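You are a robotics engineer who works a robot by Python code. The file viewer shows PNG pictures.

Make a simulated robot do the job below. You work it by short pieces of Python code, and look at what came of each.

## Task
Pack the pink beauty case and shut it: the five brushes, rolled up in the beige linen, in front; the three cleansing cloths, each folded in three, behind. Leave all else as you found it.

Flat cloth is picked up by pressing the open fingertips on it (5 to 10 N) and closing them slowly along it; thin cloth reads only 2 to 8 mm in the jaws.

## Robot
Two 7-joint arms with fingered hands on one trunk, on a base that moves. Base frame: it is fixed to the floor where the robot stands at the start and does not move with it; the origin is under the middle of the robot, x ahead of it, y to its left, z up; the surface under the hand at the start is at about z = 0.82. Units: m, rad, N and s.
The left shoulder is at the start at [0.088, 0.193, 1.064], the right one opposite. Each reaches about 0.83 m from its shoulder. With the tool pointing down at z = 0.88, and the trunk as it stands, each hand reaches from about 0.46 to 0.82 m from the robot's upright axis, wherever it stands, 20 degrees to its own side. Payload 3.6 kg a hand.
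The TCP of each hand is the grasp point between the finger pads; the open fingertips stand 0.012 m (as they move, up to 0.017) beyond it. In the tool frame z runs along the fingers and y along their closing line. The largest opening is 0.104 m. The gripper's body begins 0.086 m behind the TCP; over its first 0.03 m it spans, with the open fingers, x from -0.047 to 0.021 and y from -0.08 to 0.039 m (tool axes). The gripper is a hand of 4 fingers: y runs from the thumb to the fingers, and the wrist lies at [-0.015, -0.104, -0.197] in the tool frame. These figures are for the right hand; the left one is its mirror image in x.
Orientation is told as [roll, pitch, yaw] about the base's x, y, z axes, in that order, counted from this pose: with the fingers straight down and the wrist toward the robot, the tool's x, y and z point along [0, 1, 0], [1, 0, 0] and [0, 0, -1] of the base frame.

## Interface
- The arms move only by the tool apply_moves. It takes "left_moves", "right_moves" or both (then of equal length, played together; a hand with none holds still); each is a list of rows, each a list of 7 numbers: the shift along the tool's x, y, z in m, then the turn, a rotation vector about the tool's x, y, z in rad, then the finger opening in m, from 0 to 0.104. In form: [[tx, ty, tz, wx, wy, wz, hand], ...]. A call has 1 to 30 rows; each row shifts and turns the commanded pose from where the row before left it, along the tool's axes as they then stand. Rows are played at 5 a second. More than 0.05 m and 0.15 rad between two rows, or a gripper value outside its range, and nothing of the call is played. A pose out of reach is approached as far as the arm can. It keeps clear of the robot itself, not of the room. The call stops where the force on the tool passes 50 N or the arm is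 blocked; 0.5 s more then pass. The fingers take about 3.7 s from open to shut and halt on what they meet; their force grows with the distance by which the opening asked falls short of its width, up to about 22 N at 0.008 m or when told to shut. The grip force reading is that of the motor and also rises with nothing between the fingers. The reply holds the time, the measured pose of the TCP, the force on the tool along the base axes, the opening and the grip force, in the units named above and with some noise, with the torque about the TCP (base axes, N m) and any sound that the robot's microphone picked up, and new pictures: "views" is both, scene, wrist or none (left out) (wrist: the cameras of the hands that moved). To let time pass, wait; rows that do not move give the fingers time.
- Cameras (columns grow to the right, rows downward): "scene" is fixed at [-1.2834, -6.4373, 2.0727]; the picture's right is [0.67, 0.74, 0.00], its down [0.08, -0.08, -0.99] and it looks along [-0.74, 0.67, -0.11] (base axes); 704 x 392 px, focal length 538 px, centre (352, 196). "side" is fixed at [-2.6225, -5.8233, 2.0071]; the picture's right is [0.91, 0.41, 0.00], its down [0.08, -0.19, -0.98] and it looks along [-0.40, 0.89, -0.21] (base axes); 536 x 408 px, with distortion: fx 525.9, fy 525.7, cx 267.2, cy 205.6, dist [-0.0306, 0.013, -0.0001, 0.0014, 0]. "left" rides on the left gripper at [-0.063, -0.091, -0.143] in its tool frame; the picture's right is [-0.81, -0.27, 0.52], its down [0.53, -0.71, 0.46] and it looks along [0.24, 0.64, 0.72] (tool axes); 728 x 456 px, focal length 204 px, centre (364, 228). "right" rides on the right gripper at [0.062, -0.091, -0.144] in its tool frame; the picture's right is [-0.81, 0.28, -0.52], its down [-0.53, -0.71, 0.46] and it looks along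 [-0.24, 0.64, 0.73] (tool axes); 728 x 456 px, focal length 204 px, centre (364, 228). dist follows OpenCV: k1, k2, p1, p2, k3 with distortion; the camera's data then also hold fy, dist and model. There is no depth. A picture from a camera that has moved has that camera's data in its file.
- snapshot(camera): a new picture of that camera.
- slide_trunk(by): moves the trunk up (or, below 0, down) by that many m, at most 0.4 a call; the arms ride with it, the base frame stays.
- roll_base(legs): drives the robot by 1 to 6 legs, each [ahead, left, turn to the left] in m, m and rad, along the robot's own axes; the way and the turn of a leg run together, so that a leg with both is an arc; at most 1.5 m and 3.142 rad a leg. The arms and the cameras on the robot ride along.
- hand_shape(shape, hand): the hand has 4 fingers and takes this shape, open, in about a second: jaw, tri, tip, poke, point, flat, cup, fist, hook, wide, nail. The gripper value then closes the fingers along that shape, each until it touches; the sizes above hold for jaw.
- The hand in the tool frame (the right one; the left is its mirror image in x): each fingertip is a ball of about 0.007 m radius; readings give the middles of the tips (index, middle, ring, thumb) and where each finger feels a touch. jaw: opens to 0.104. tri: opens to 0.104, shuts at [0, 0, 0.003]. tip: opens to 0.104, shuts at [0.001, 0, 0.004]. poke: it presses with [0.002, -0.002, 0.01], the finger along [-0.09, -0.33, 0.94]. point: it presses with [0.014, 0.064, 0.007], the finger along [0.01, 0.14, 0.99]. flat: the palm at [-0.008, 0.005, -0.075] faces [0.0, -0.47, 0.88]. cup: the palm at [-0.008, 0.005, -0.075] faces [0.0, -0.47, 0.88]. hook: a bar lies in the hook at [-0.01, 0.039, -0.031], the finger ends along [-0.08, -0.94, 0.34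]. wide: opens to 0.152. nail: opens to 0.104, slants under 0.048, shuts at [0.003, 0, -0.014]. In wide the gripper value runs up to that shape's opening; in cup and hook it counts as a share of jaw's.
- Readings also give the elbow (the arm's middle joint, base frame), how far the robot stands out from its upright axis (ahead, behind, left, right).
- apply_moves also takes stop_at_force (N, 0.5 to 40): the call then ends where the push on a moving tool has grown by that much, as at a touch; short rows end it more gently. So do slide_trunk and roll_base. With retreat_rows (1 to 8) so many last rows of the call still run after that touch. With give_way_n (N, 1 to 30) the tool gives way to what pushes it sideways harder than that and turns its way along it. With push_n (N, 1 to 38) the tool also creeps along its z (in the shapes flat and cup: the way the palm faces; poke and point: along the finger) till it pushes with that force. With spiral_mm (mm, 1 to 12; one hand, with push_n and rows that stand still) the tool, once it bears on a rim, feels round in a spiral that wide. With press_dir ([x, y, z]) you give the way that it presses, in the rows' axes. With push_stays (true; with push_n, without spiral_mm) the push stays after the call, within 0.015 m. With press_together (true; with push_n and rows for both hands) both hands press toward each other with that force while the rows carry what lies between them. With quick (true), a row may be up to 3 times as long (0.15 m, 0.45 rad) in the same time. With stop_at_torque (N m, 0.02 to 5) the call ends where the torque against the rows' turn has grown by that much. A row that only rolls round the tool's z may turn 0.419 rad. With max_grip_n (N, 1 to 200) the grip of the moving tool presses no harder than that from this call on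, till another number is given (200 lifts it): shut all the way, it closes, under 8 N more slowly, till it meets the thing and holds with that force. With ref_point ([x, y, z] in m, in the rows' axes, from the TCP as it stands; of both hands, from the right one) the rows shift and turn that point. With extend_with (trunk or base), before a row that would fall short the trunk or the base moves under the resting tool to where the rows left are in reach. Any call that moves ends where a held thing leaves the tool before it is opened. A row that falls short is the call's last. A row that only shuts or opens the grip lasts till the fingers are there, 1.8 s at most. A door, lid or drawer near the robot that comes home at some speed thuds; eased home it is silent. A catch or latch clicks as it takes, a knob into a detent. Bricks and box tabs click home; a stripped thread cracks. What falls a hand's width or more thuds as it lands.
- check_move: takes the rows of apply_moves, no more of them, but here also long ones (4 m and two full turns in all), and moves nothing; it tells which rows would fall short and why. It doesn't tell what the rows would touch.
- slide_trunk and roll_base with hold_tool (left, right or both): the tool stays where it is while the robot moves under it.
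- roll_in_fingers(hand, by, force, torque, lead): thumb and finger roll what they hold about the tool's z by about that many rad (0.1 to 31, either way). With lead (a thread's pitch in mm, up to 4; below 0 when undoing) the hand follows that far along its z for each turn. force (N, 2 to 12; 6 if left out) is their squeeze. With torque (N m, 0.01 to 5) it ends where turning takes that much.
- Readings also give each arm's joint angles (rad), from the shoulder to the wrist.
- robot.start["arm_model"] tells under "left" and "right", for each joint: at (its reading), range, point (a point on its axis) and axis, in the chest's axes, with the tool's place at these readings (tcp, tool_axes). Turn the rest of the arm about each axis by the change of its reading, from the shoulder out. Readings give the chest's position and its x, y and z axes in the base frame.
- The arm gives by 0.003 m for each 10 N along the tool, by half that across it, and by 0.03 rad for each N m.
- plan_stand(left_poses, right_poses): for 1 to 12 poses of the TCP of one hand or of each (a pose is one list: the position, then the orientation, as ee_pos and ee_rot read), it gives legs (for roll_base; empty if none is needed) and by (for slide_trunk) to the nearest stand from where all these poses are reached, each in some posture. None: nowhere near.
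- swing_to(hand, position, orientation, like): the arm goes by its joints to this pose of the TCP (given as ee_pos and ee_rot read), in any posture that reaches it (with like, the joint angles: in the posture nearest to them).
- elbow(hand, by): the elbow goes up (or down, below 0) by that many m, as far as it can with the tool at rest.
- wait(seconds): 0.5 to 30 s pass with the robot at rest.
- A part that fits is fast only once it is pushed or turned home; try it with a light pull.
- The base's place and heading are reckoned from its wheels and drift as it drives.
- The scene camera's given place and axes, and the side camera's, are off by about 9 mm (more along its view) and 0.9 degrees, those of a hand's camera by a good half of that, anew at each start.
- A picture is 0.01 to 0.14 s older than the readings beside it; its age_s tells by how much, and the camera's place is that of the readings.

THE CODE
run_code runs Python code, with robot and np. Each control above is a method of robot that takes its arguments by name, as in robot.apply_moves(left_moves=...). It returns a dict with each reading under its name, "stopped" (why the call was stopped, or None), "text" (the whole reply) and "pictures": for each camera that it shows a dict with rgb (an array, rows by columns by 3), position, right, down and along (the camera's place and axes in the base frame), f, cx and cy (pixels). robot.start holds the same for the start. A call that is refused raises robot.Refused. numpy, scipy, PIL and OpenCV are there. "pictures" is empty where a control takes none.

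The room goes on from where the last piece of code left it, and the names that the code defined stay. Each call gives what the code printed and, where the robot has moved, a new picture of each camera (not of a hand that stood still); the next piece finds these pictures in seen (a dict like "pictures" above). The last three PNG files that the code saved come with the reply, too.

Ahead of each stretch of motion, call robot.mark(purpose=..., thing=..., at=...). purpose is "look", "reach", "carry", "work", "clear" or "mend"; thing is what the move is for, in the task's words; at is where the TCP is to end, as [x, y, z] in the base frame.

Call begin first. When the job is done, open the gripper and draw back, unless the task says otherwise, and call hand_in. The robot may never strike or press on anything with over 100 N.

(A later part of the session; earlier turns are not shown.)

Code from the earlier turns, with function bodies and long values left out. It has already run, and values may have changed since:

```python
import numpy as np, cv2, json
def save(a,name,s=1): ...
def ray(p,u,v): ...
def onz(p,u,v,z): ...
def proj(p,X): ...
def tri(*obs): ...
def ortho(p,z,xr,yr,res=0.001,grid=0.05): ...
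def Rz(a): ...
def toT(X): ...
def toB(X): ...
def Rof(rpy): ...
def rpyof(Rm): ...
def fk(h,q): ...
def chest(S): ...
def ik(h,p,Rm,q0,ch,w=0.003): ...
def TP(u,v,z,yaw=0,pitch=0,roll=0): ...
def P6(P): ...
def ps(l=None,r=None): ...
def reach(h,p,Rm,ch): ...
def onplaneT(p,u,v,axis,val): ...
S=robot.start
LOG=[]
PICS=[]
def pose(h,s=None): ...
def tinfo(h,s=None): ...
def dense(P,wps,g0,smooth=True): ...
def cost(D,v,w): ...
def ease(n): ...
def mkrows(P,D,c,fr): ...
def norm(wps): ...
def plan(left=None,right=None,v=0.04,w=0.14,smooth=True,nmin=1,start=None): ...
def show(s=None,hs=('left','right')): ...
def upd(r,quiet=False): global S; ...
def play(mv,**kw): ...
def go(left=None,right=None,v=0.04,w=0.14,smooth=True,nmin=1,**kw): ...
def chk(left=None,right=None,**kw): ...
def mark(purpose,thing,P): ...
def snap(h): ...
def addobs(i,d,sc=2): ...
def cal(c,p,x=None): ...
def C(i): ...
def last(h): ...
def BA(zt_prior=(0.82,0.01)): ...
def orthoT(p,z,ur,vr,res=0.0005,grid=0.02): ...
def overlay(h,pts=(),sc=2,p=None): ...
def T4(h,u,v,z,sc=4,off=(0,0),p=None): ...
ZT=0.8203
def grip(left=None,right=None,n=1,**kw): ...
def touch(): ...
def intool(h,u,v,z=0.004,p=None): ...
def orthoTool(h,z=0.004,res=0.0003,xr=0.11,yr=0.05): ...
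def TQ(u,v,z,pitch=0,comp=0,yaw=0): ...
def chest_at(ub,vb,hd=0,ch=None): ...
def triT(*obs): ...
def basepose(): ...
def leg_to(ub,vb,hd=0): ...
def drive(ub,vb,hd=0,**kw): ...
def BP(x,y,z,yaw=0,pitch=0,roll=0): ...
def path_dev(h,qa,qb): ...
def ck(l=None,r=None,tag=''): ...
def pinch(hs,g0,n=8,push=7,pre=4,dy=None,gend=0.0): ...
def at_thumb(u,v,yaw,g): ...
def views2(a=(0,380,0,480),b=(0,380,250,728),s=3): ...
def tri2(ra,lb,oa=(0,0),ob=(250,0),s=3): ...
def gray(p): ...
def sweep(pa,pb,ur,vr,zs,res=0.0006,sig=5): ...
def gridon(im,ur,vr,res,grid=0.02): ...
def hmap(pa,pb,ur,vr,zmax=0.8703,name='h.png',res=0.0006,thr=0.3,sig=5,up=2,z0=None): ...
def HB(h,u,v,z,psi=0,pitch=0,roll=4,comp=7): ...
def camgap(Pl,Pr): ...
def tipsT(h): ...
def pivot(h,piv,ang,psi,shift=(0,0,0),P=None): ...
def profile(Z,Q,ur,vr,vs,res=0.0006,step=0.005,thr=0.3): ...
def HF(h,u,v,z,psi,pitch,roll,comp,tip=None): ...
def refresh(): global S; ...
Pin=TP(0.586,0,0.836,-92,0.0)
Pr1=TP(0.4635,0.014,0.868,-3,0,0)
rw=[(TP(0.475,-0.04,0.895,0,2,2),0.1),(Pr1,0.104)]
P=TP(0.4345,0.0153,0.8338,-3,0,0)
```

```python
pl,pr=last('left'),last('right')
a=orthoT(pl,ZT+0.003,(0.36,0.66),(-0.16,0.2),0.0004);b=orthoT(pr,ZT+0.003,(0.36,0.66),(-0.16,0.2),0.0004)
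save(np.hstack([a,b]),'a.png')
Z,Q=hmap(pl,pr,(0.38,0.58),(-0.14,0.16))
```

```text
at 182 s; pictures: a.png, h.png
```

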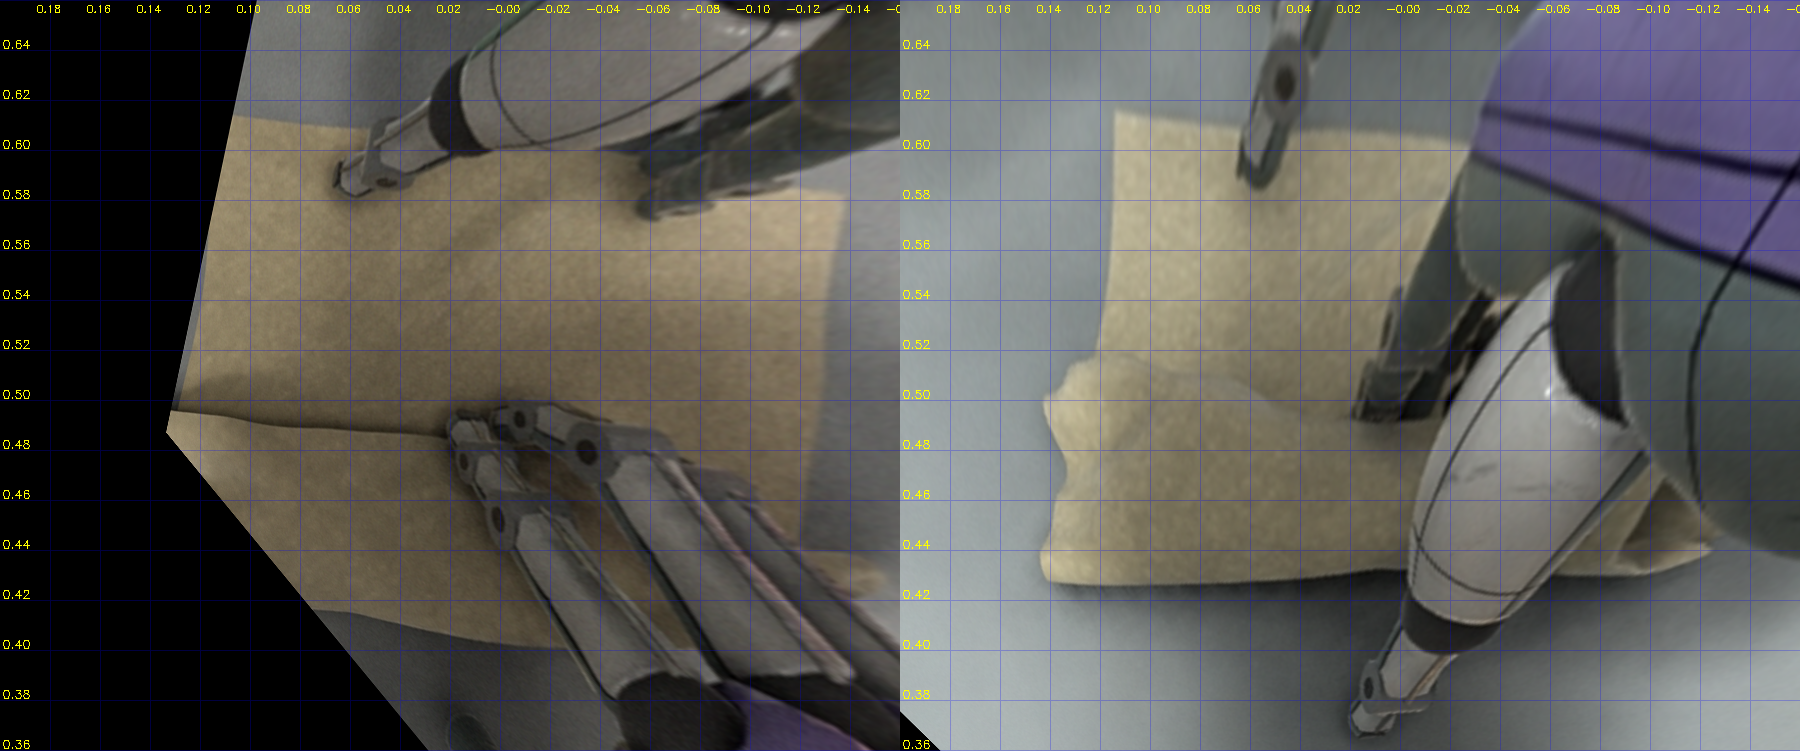

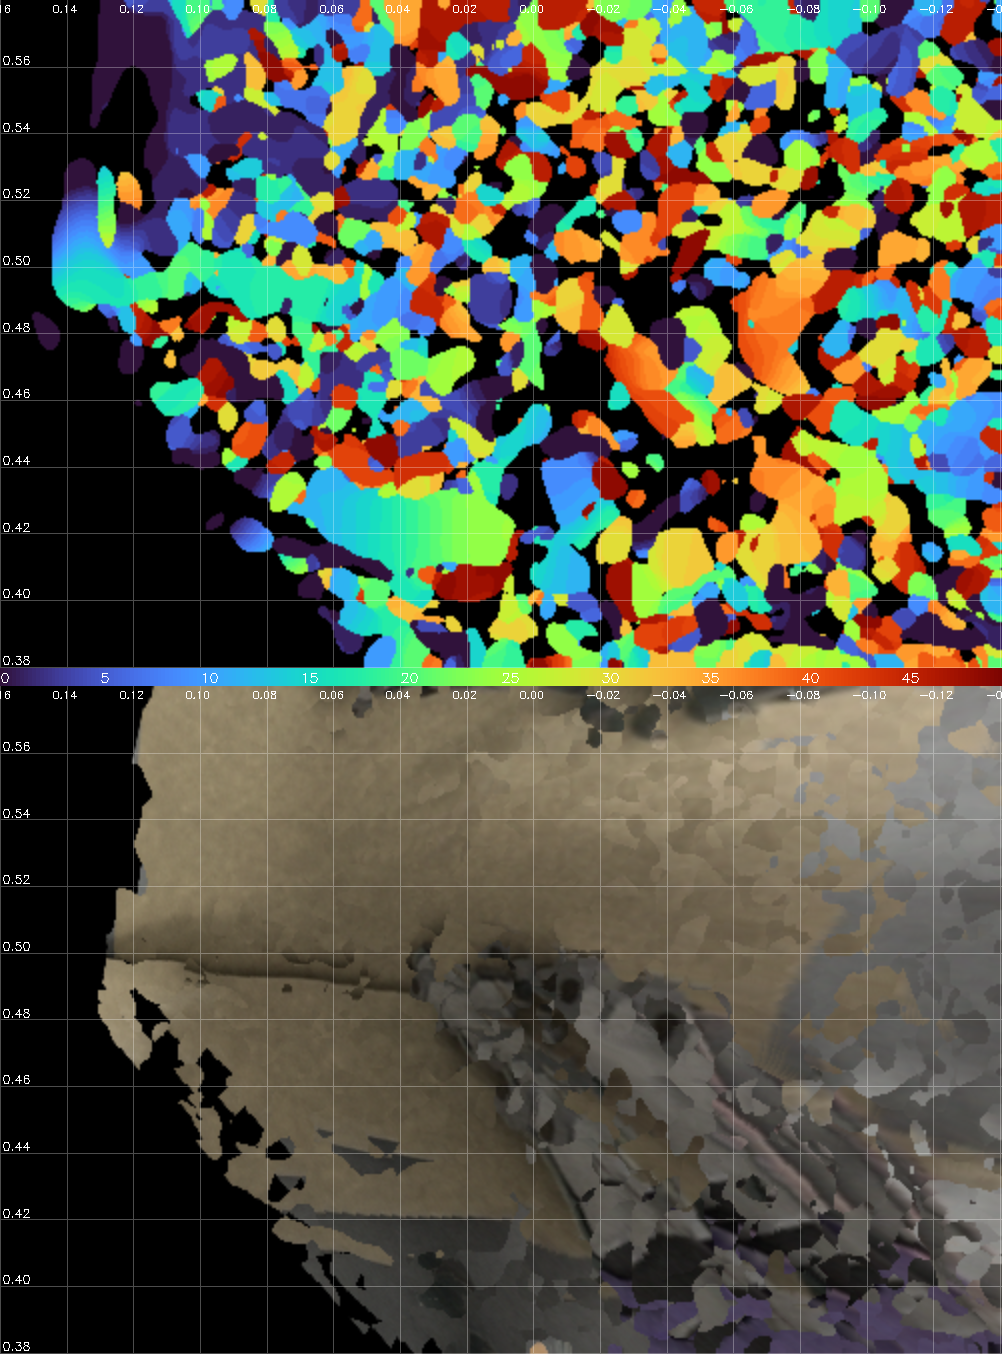

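```python
rows=[]
for s in LOG:
    for h in('left','right'):
        if h+'_fingertips' in s and s[h+'_grasp_force']<1:
            t=np.array(s[h+'_fingertips']);rows.append((round(s[h+'_gripper_width'],3),h,t[:,1].round(3).tolist(),t[:,2].round(3).tolist()))
seenw=set()
for r_ in sorted(rows):
    k=round(r_[0]/0.004)
    if k in seenw: continue
    seenw.add(k);print(r_)
```

```text
(0.013, 'left', [0.014, 0.015, 0.015, -0.016], [0.005, 0.004, -0.0, 0.004])
(0.018, 'left', [0.017, 0.018, 0.017, -0.019], [0.004, 0.004, 0.0, 0.003])
(0.02, 'right', [0.017, 0.018, 0.017, -0.019], [0.004, 0.004, 0.002, 0.003])
(0.022, 'left', [0.017, 0.018, 0.018, -0.018], [0.004, 0.004, -0.0, 0.002])
(0.027, 'left', [0.021, 0.02, 0.021, -0.021], [0.004, 0.005, 0.0, 0.003])
(0.03, 'left', [0.022, 0.022, 0.023, -0.022], [0.004, 0.004, -0.0, 0.003])
(0.039, 'left', [0.027, 0.027, 0.028, -0.028], [0.003, 0.004, 0.0, 0.003])
(0.045, 'left', [0.031, 0.03, 0.031, -0.031], [0.004, 0.003, 0.0, 0.003])
(0.046, 'right', [0.031, 0.031, 0.031, -0.032], [0.004, 0.004, 0.0, 0.003])
(0.059, 'left', [0.038, 0.037, 0.038, -0.036], [0.004, 0.004, 0.001, 0.003])
(0.077, 'right', [0.046, 0.047, 0.047, -0.048], [0.004, 0.004, -0.001, 0.002])
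(0.083, 'right', [0.048, 0.048, 0.048, -0.049], [0.004, 0.004, -0.0, 0.003])
(0.09, 'right', [0.05, 0.051, 0.051, -0.052], [0.004, 0.004, 0.001, 0.004])
(0.098, 'left', [0.058, 0.059, 0.06, -0.06], [0.003, 0.004, 0.0, 0.001])
(0.101, 'left', [0.057, 0.057, 0.06, -0.06], [0.002, 0.004, 0.001, 0.002])
(0.103, 'left', [0.057, 0.059, 0.06, -0.06], [0.002, 0.004, 0.001, 0.002])
at 182 s; pictures: none, as the robot has not moved
```

```python
P=TP(0.4415,0.0145,0.8338,-3,0,0)
mark('work','beige linen (gather the wrap)',P)
r=go(None,[(P,0.046)],nmin=14,max_grip_n=4)
show();print(tipsT('right'),touch())
snap('left');snap('right');views2(a=(60,400,150,500),b=(60,456,250,728))
```

```text
right_touch: [[0.0056, 0.0322, 0.0043], [-0.0111, 0.0306, 0.0045], [-0.0266, 0.0299, 0.0024], -] | right joints allow a turn about the tool's z of: [0.873, -3.316] | stops so far: 1
left uvz,yaw,pitch,roll [0.5863, -0.0004, 0.8312, -91.8, -0.3, 0.3] w 0.103 gf 0.0 F [-0.8, 0.8, 4.6] q [1.892, 0.215, -1.295, 0.815, 1.824, -1.246, -1.129]
right uvz,yaw,pitch,roll [0.4414, 0.0144, 0.8339, -3.0, 0.1, -0.1] w 0.0569 gf 4.1 F [0.1, 0.4, 0.3] q [1.854, 0.408, -1.536, 2.059, 0.663, -1.682, 1.632]
left touch None tips [[-0.0059, 0.0567, 0.0024], [0.0108, 0.0593, 0.0043], [0.0271, 0.06, 0.0007], [0.0006, -0.0599, 0.0021]]
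right touch [[0.0056, 0.0322, 0.0043], [-0.0111, 0.0306, 0.0045], [-0.0266, 0.0299, 0.0024], None] tips [[0.0062, 0.0371, 0.0031], [-0.0111, 0.0369, 0.0033], [-0.028, 0.036, 0.0003], [-0.0002, -0.0347, 0.0025]]
[[ 0.4788  0.0186  0.8307]
 [ 0.4777  0.0014  0.8305]
 [ 0.4759 -0.0155  0.8336]
 [ 0.4067  0.016   0.8315]] None
at 208 s; pictures: scene, right, side, a.png, b.png
```

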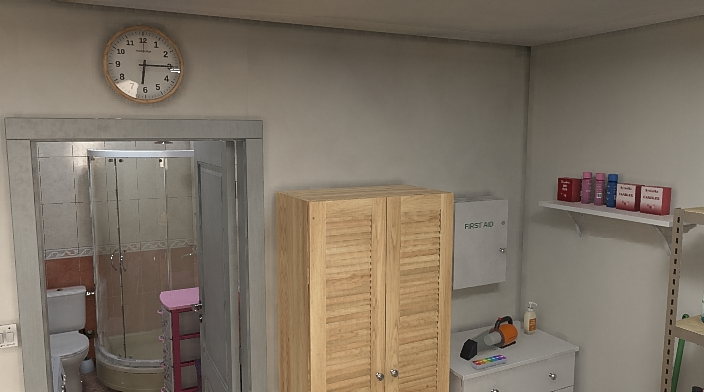

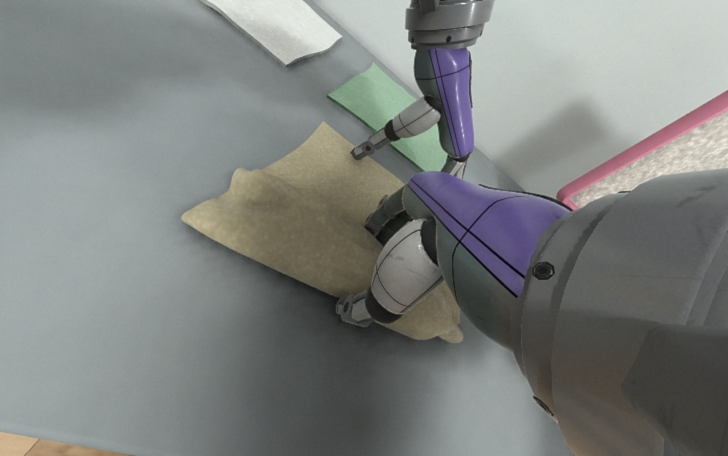

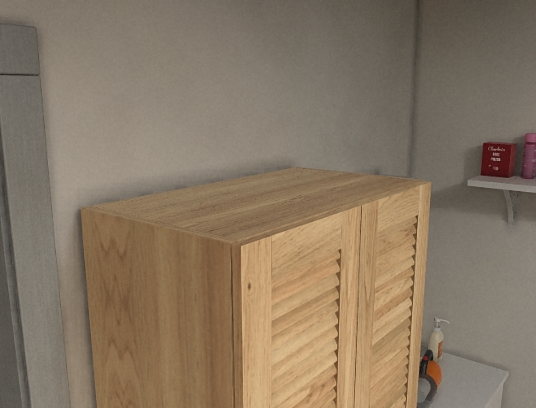

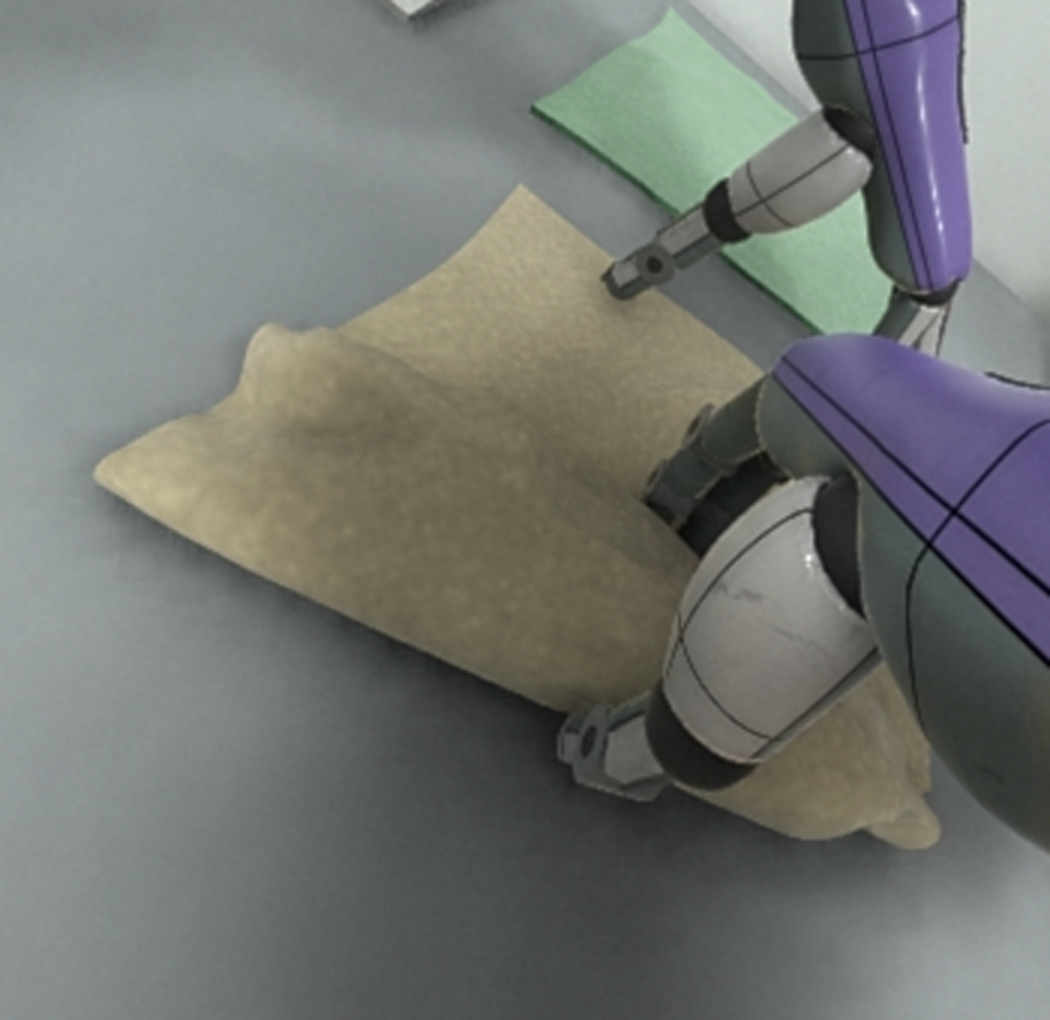

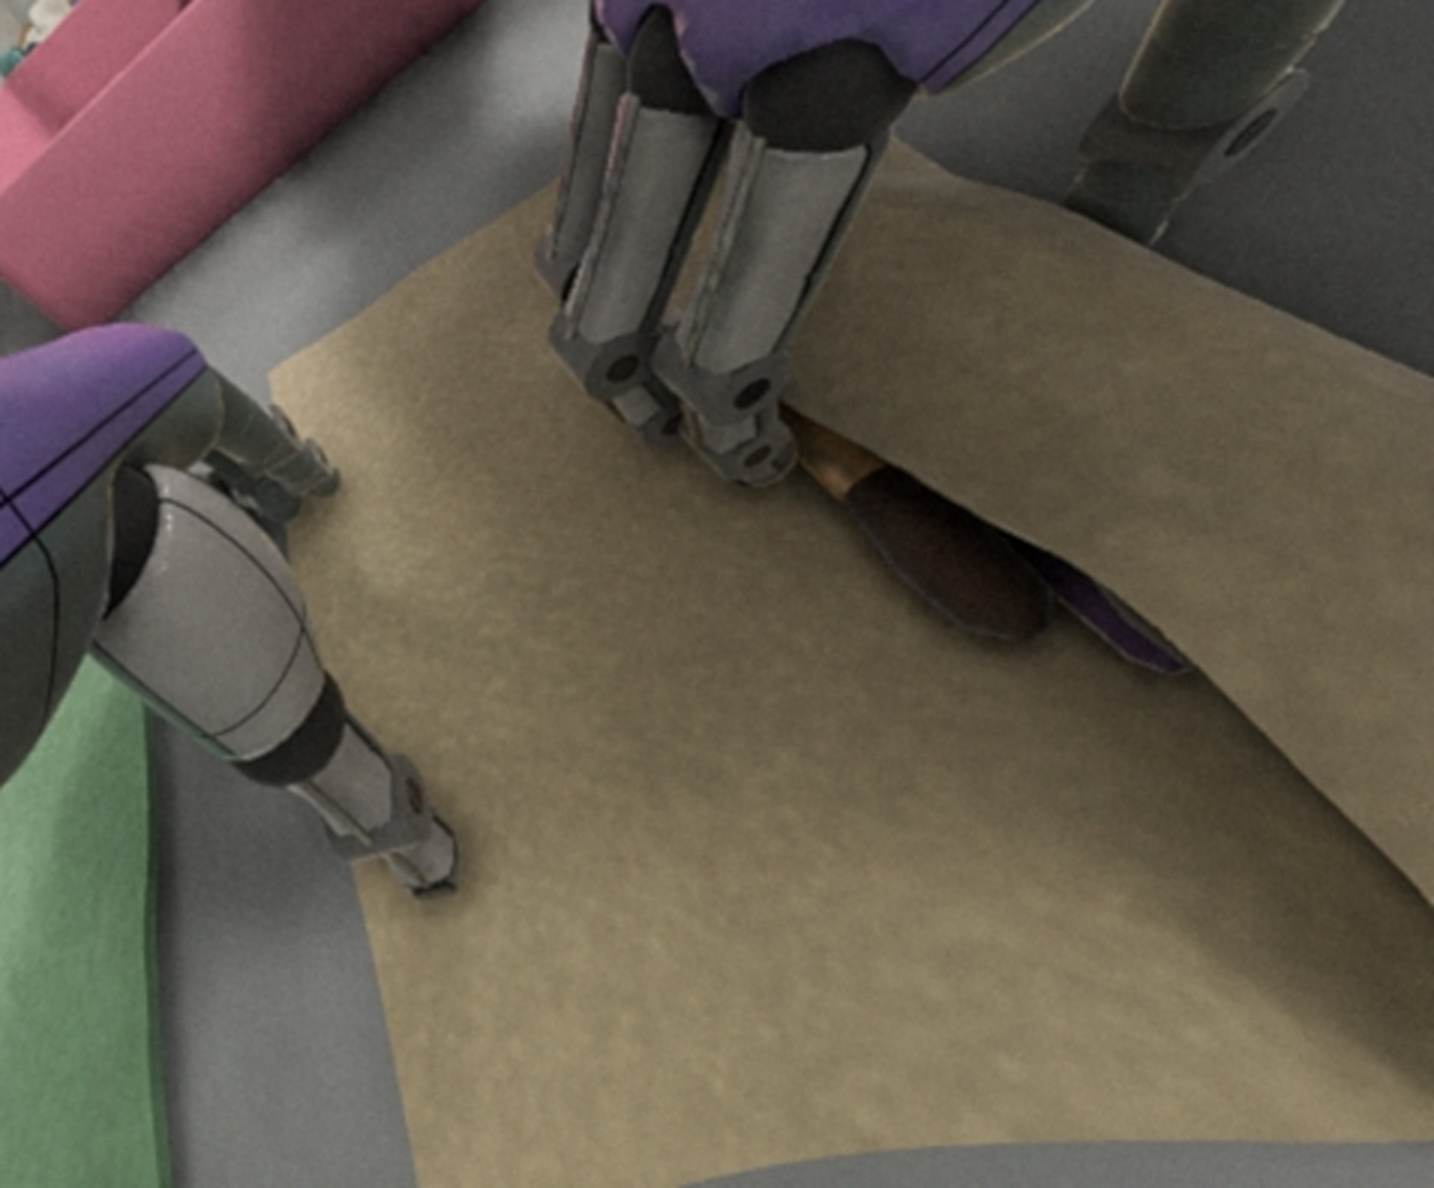

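```python
pl,pr=last('left'),last('right')
a=orthoT(pl,ZT+0.012,(0.36,0.66),(-0.16,0.2),0.0004);b=orthoT(pr,ZT+0.012,(0.36,0.66),(-0.16,0.2),0.0004)
save(np.hstack([a,b]),'a.png')
save(pl['rgb'][60:456,330:728],'b.png',3)
print(S['text'])
```

```text
time_s: 207.4
left_ee_pos: [0.566, -0.1531, 0.8312]
left_ee_rot: [0.005, -0.005, -1.866]
left_wrist_force: [-0.6, 1.0, 4.6]
left_still pressing with: 5
left_moment: [-0.39, -0.09, 0.12]
left_gripper_width: 0.103
left_grasp_force: 0.0
left_shape: jaw
left_fingertips: [[-0.0059, 0.0567, 0.0024], [0.0108, 0.0593, 0.0043], [0.0271, 0.06, 0.0007], [0.0006, -0.0599, 0.0021]]
left_joint angles: [1.892, 0.215, -1.295, 0.815, 1.824, -1.246, -1.129]
left_elbow: [0.397, 0.139, 1.039]
right_ee_pos: [0.4299, -0.1011, 0.8339]
right_ee_rot: [-0.002, 0.002, -0.316]
right_wrist_force: [0.2, 0.4, 0.3]
right_moment: [-0.04, 0.05, -0.03]
right_gripper_width: 0.0569
right_grasp_force: 4.1
right_shape: jaw
right_fingertips: [[0.0062, 0.0371, 0.0031], [-0.0111, 0.0369, 0.0033], [-0.028, 0.036, 0.0003], [-0.0002, -0.0347, 0.0025]]
right_touch: [[0.0056, 0.0322, 0.0043], [-0.0111, 0.0306, 0.0045], [-0.0266, 0.0299, 0.0024], -]
right_joint angles: [1.854, 0.408, -1.536, 2.059, 0.663, -1.682, 1.632]
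right_elbow: [0.242, -0.36, 1.024]
right joints allow a turn about the tool's z of: [0.873, -3.316]
trunk travel left (down, up): [-0.337, 0.199]
robot x, y, heading: [-0.0355, 0.0171, -0.264]
stands out: [0.69, 0.28, 0.31, 0.34]
chest position: [0.0263, 0.0007, 1.1165]
chest axes: [[0.815, -0.2243, -0.5343], [0.2654, 0.9642, -0.0001], [0.5152, -0.1417, 0.8453]]
stops so far: 1
at 208 s; pictures: a.png, b.png
```

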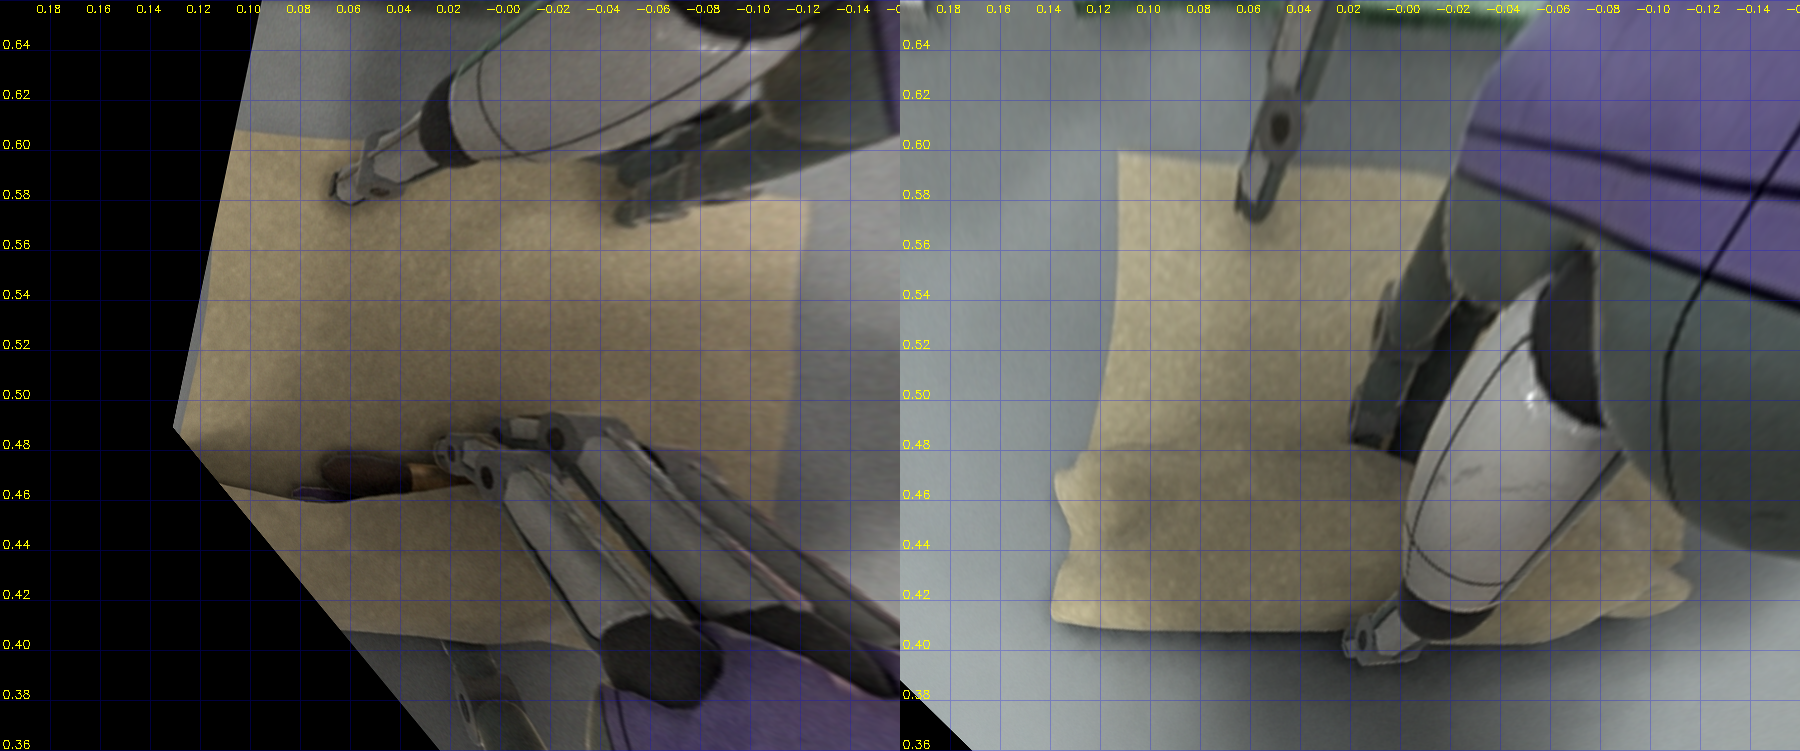

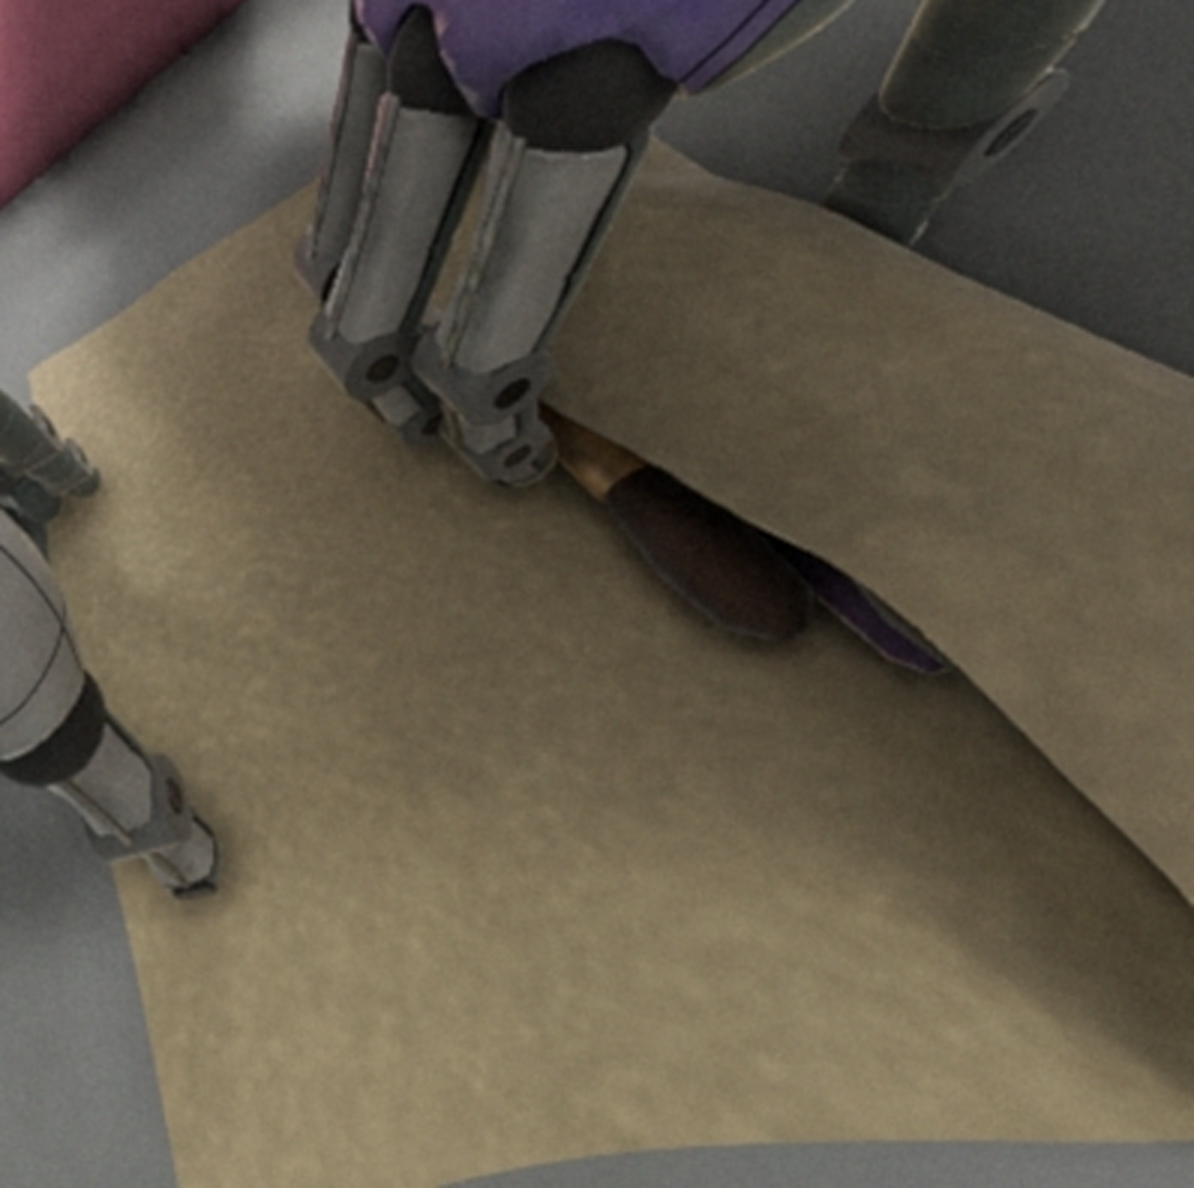

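```python
P=TP(0.413,0.016,0.872,-2,0,0)
rw=[(TP(0.4435,0.0145,0.8345,-3,0,0),0.07),(TP(0.440,0.015,0.862,-3,0,0),0.07),(P,0.07)]
ck(None,rw,'up')
mark('reach','beige linen (top of the flap)',P)
r=go(None,rw,v=0.02,max_grip_n=8)
show();print(tipsT('right'))
snap('left');snap('right');views2(a=(60,400,150,500),b=(60,456,250,728))
pl,pr=last('left'),last('right')
Z,Q=hmap(pl,pr,(0.38,0.52),(-0.12,0.14))
```

```text
up | every row is in reach
   right joints allow a turn about the tool's z of: [1.047, -3.491] | stops so far: 1
left uvz,yaw,pitch,roll [0.5865, -0.0004, 0.8313, -91.8, -0.3, 0.3] w 0.103 gf 0.1 F [-0.2, 1.2, 5.3] q [1.892, 0.215, -1.295, 0.815, 1.824, -1.246, -1.129]
right uvz,yaw,pitch,roll [0.413, 0.0163, 0.8715, -2.2, -0.3, 0.4] w 0.0714 gf 0.0 F [0.3, 0.3, 0.3] q [1.902, 0.407, -1.485, 2.187, 0.74, -1.792, 1.682]
[[ 0.4549  0.0205  0.8683]
 [ 0.4551  0.004   0.8673]
 [ 0.4534 -0.0133  0.8717]
 [ 0.3698  0.0179  0.8685]]
at 217 s; pictures: scene, right, side, a.png, b.png, h.png
```

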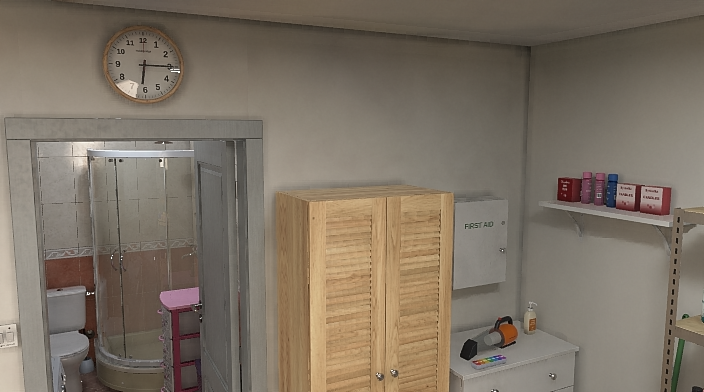

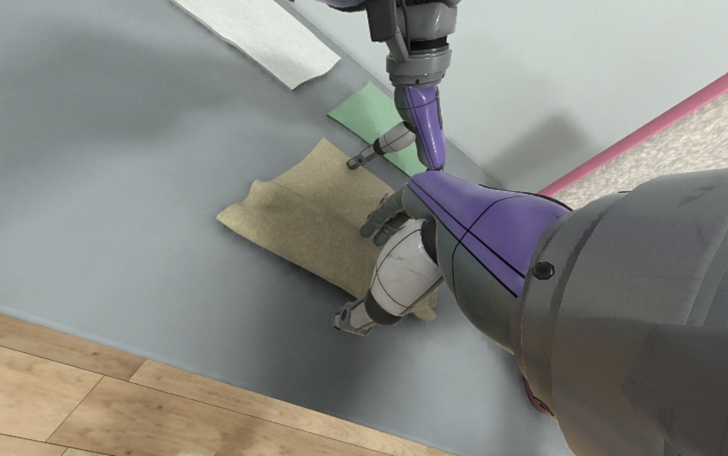

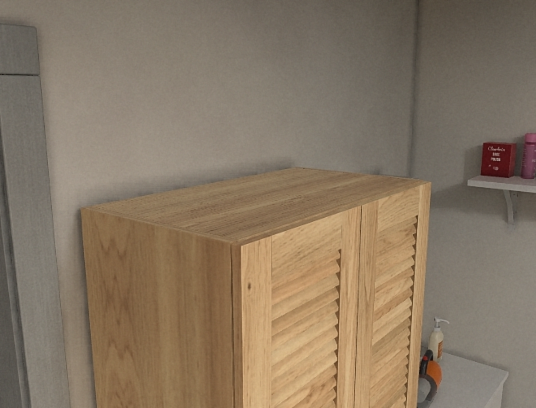

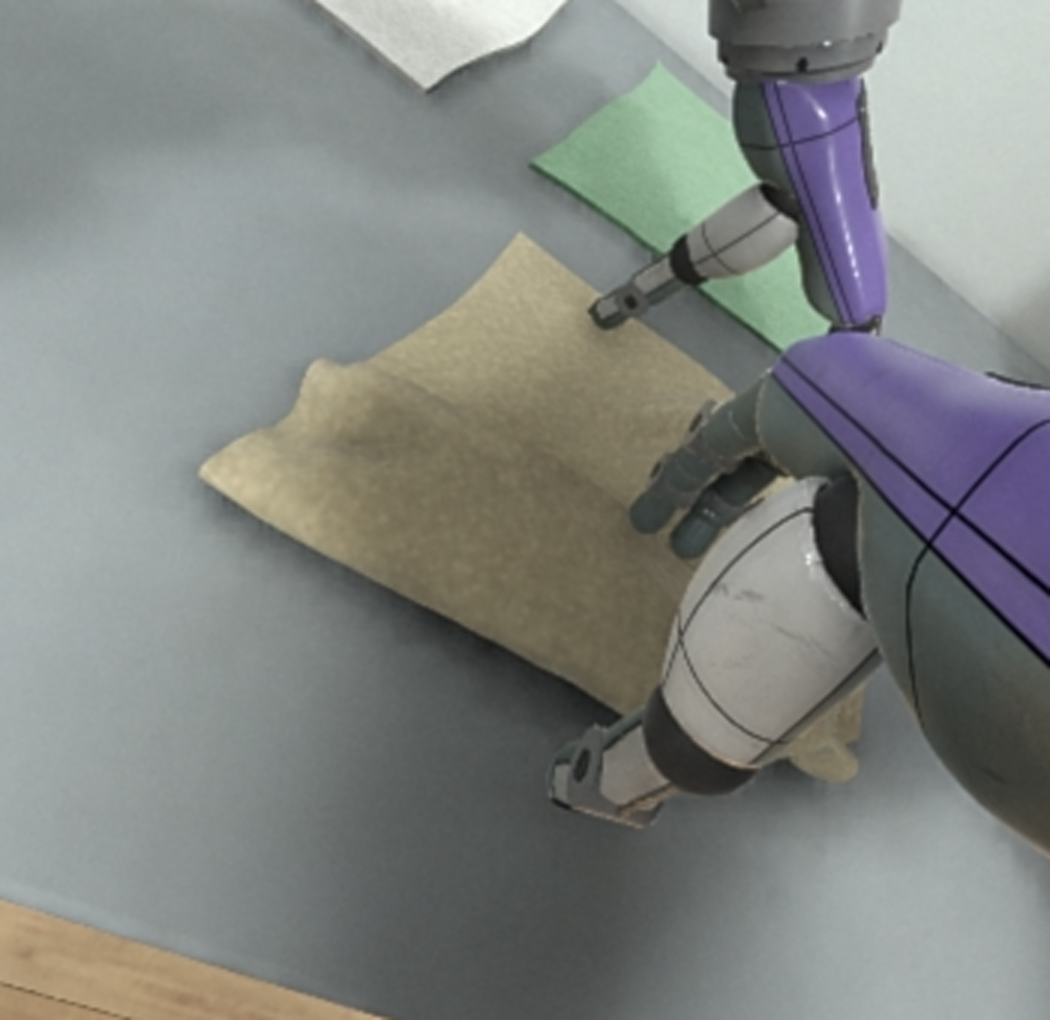

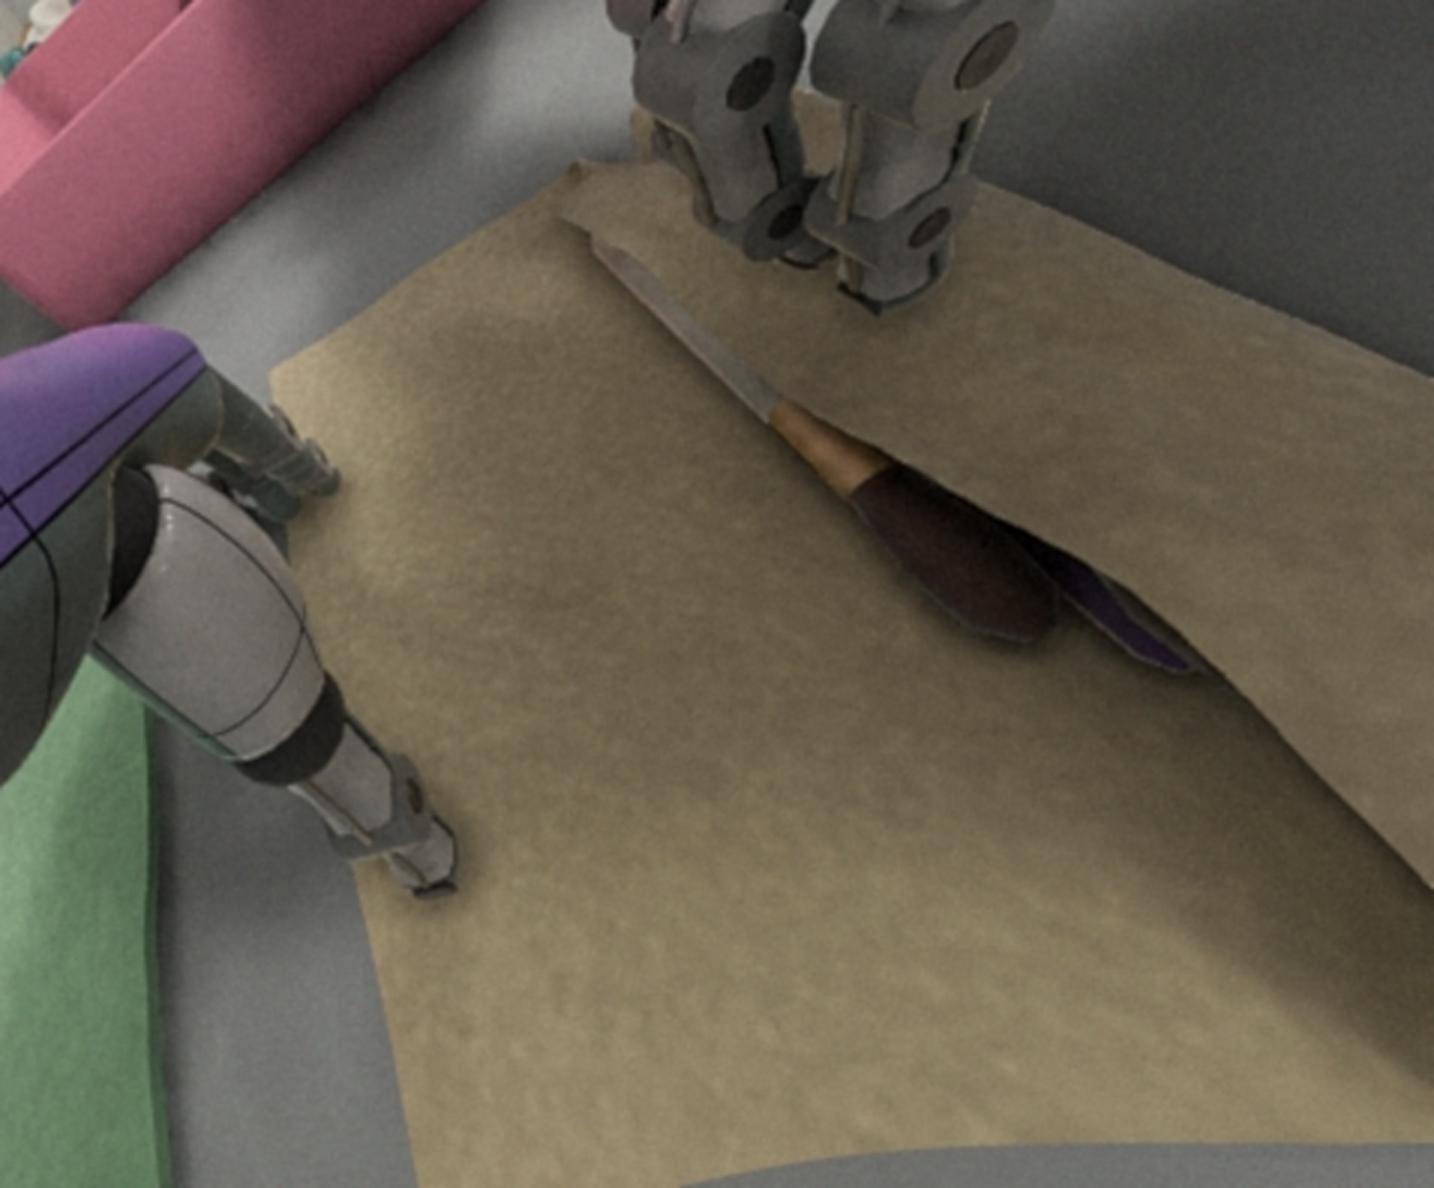

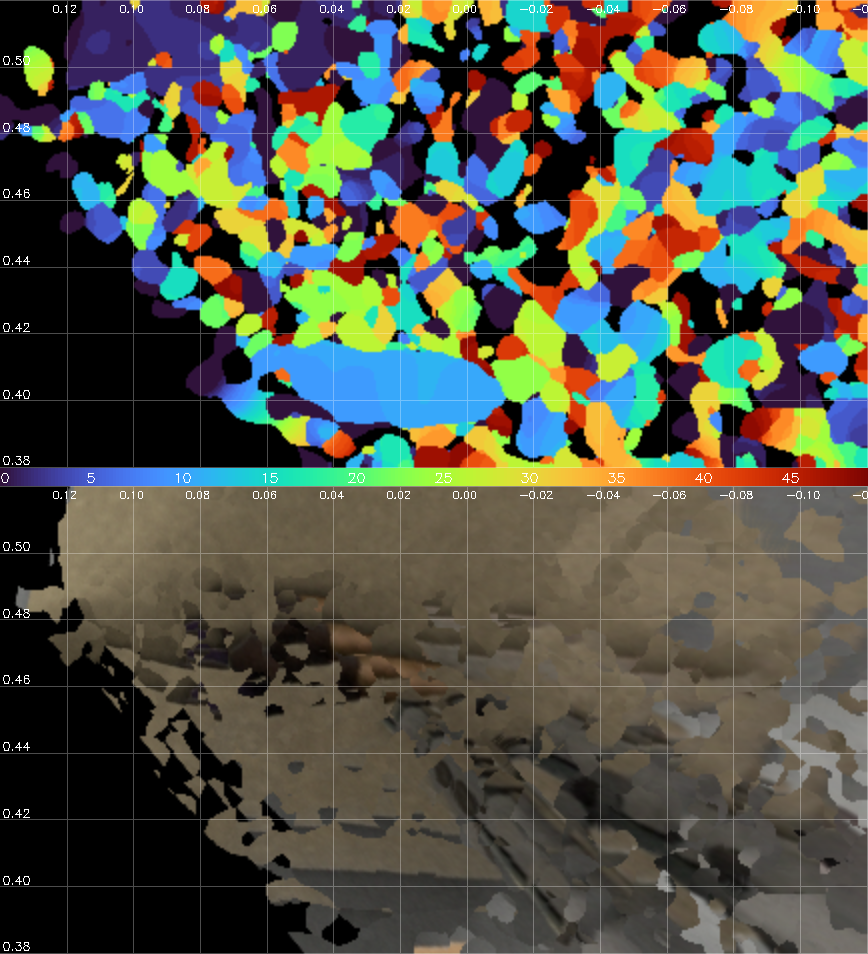

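```python
idx=[i for i,(c,p,s) in enumerate(PICS) if c=='right'];print(idx[-4:])
pa,pb=C(idx[-1]),C(idx[-2])
Z,Q=hmap(pa,pb,(0.38,0.52),(-0.06,0.14),sig=6)
a=orthoT(last('left'),ZT+0.009,(0.38,0.54),(-0.14,0.14),0.0003)
save(a,'a.png')
```

```text
[71, 73, 75, 77]
at 217 s; pictures: h.png, a.png
```

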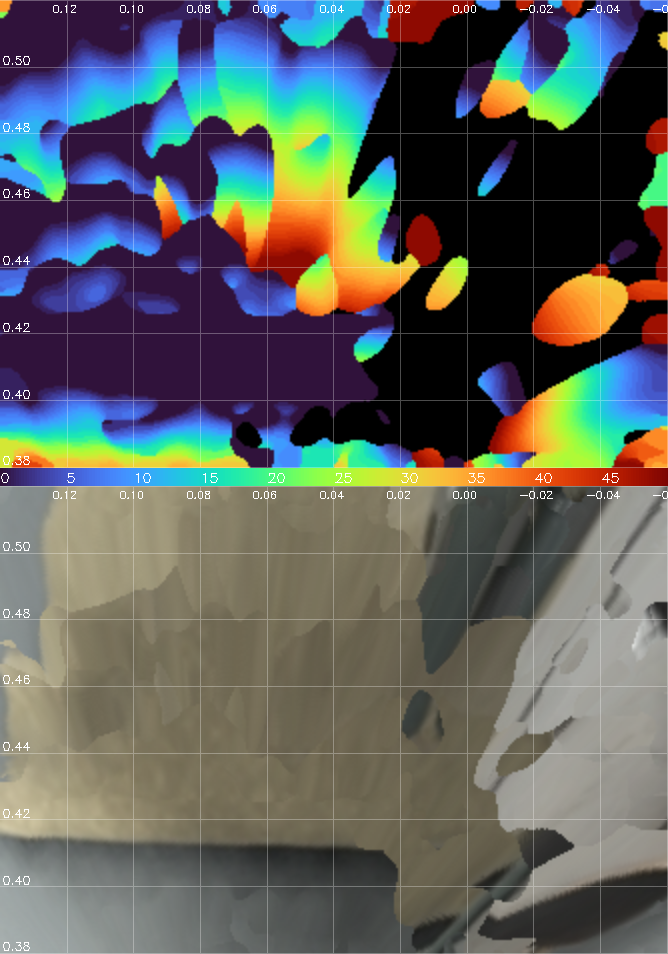

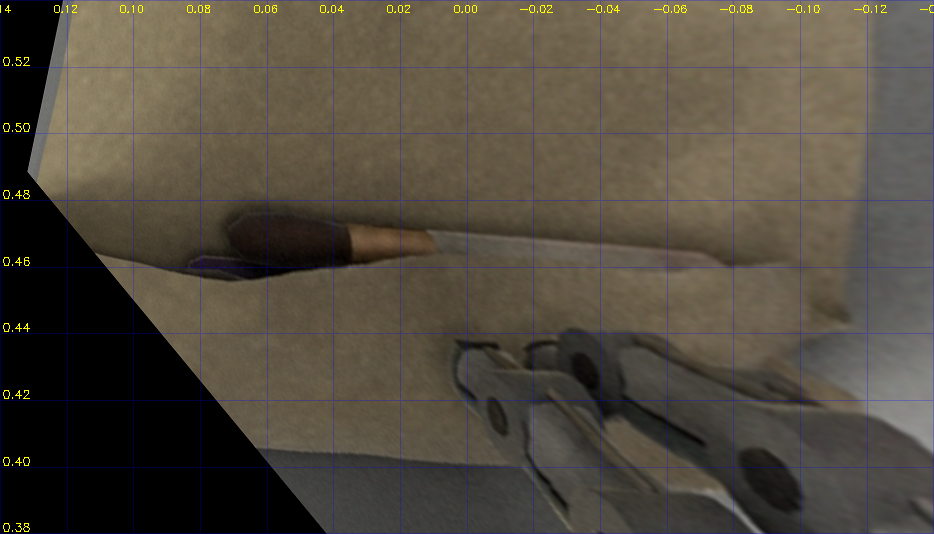

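```python
P=TP(0.405,0.016,0.842,-3,0,0)
mark('reach','beige linen (top of the flap)',P)
r=go(None,[(TP(0.406,0.016,0.864,-3,0,0),0.07),(P,0.07)],v=0.003,stop_at_force=1.5)
show();print(tipsT('right'),S.get('right_touch'))
snap('left');snap('right');views2(a=(60,400,150,500),b=(60,456,250,728))
```

```text
STOPPED: stopped in row 8 (right hand): the force on the tool changed by as much as was asked; the commanded pose now lies on the row's line, as far along as the tool got
   right joints allow a turn about the tool's z of: [1.047, -3.491] | stops so far: 1 | stopped in row 8 (right hand): the force on the tool changed by as much as was asked; the commanded pose now lies on the row's line, as far along as the tool got
left uvz,yaw,pitch,roll [0.5863, -0.0005, 0.8312, -91.8, -0.3, 0.3] w 0.103 gf 0.1 F [-0.7, 1.0, 4.7] q [1.892, 0.215, -1.295, 0.815, 1.824, -1.246, -1.129]
right uvz,yaw,pitch,roll [0.4054, 0.016, 0.8586, -2.9, -0.1, -0.2] w 0.0718 gf 0.1 F [0.3, 0.2, 1.0] q [1.876, 0.394, -1.508, 2.194, 0.71, -1.813, 1.709]
[[ 0.4474  0.0196  0.8553]
 [ 0.4474  0.0031  0.8544]
 [ 0.4455 -0.0141  0.859 ]
 [ 0.3622  0.0181  0.8557]] None
at 219 s; pictures: scene, right, side, a.png, b.png
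```

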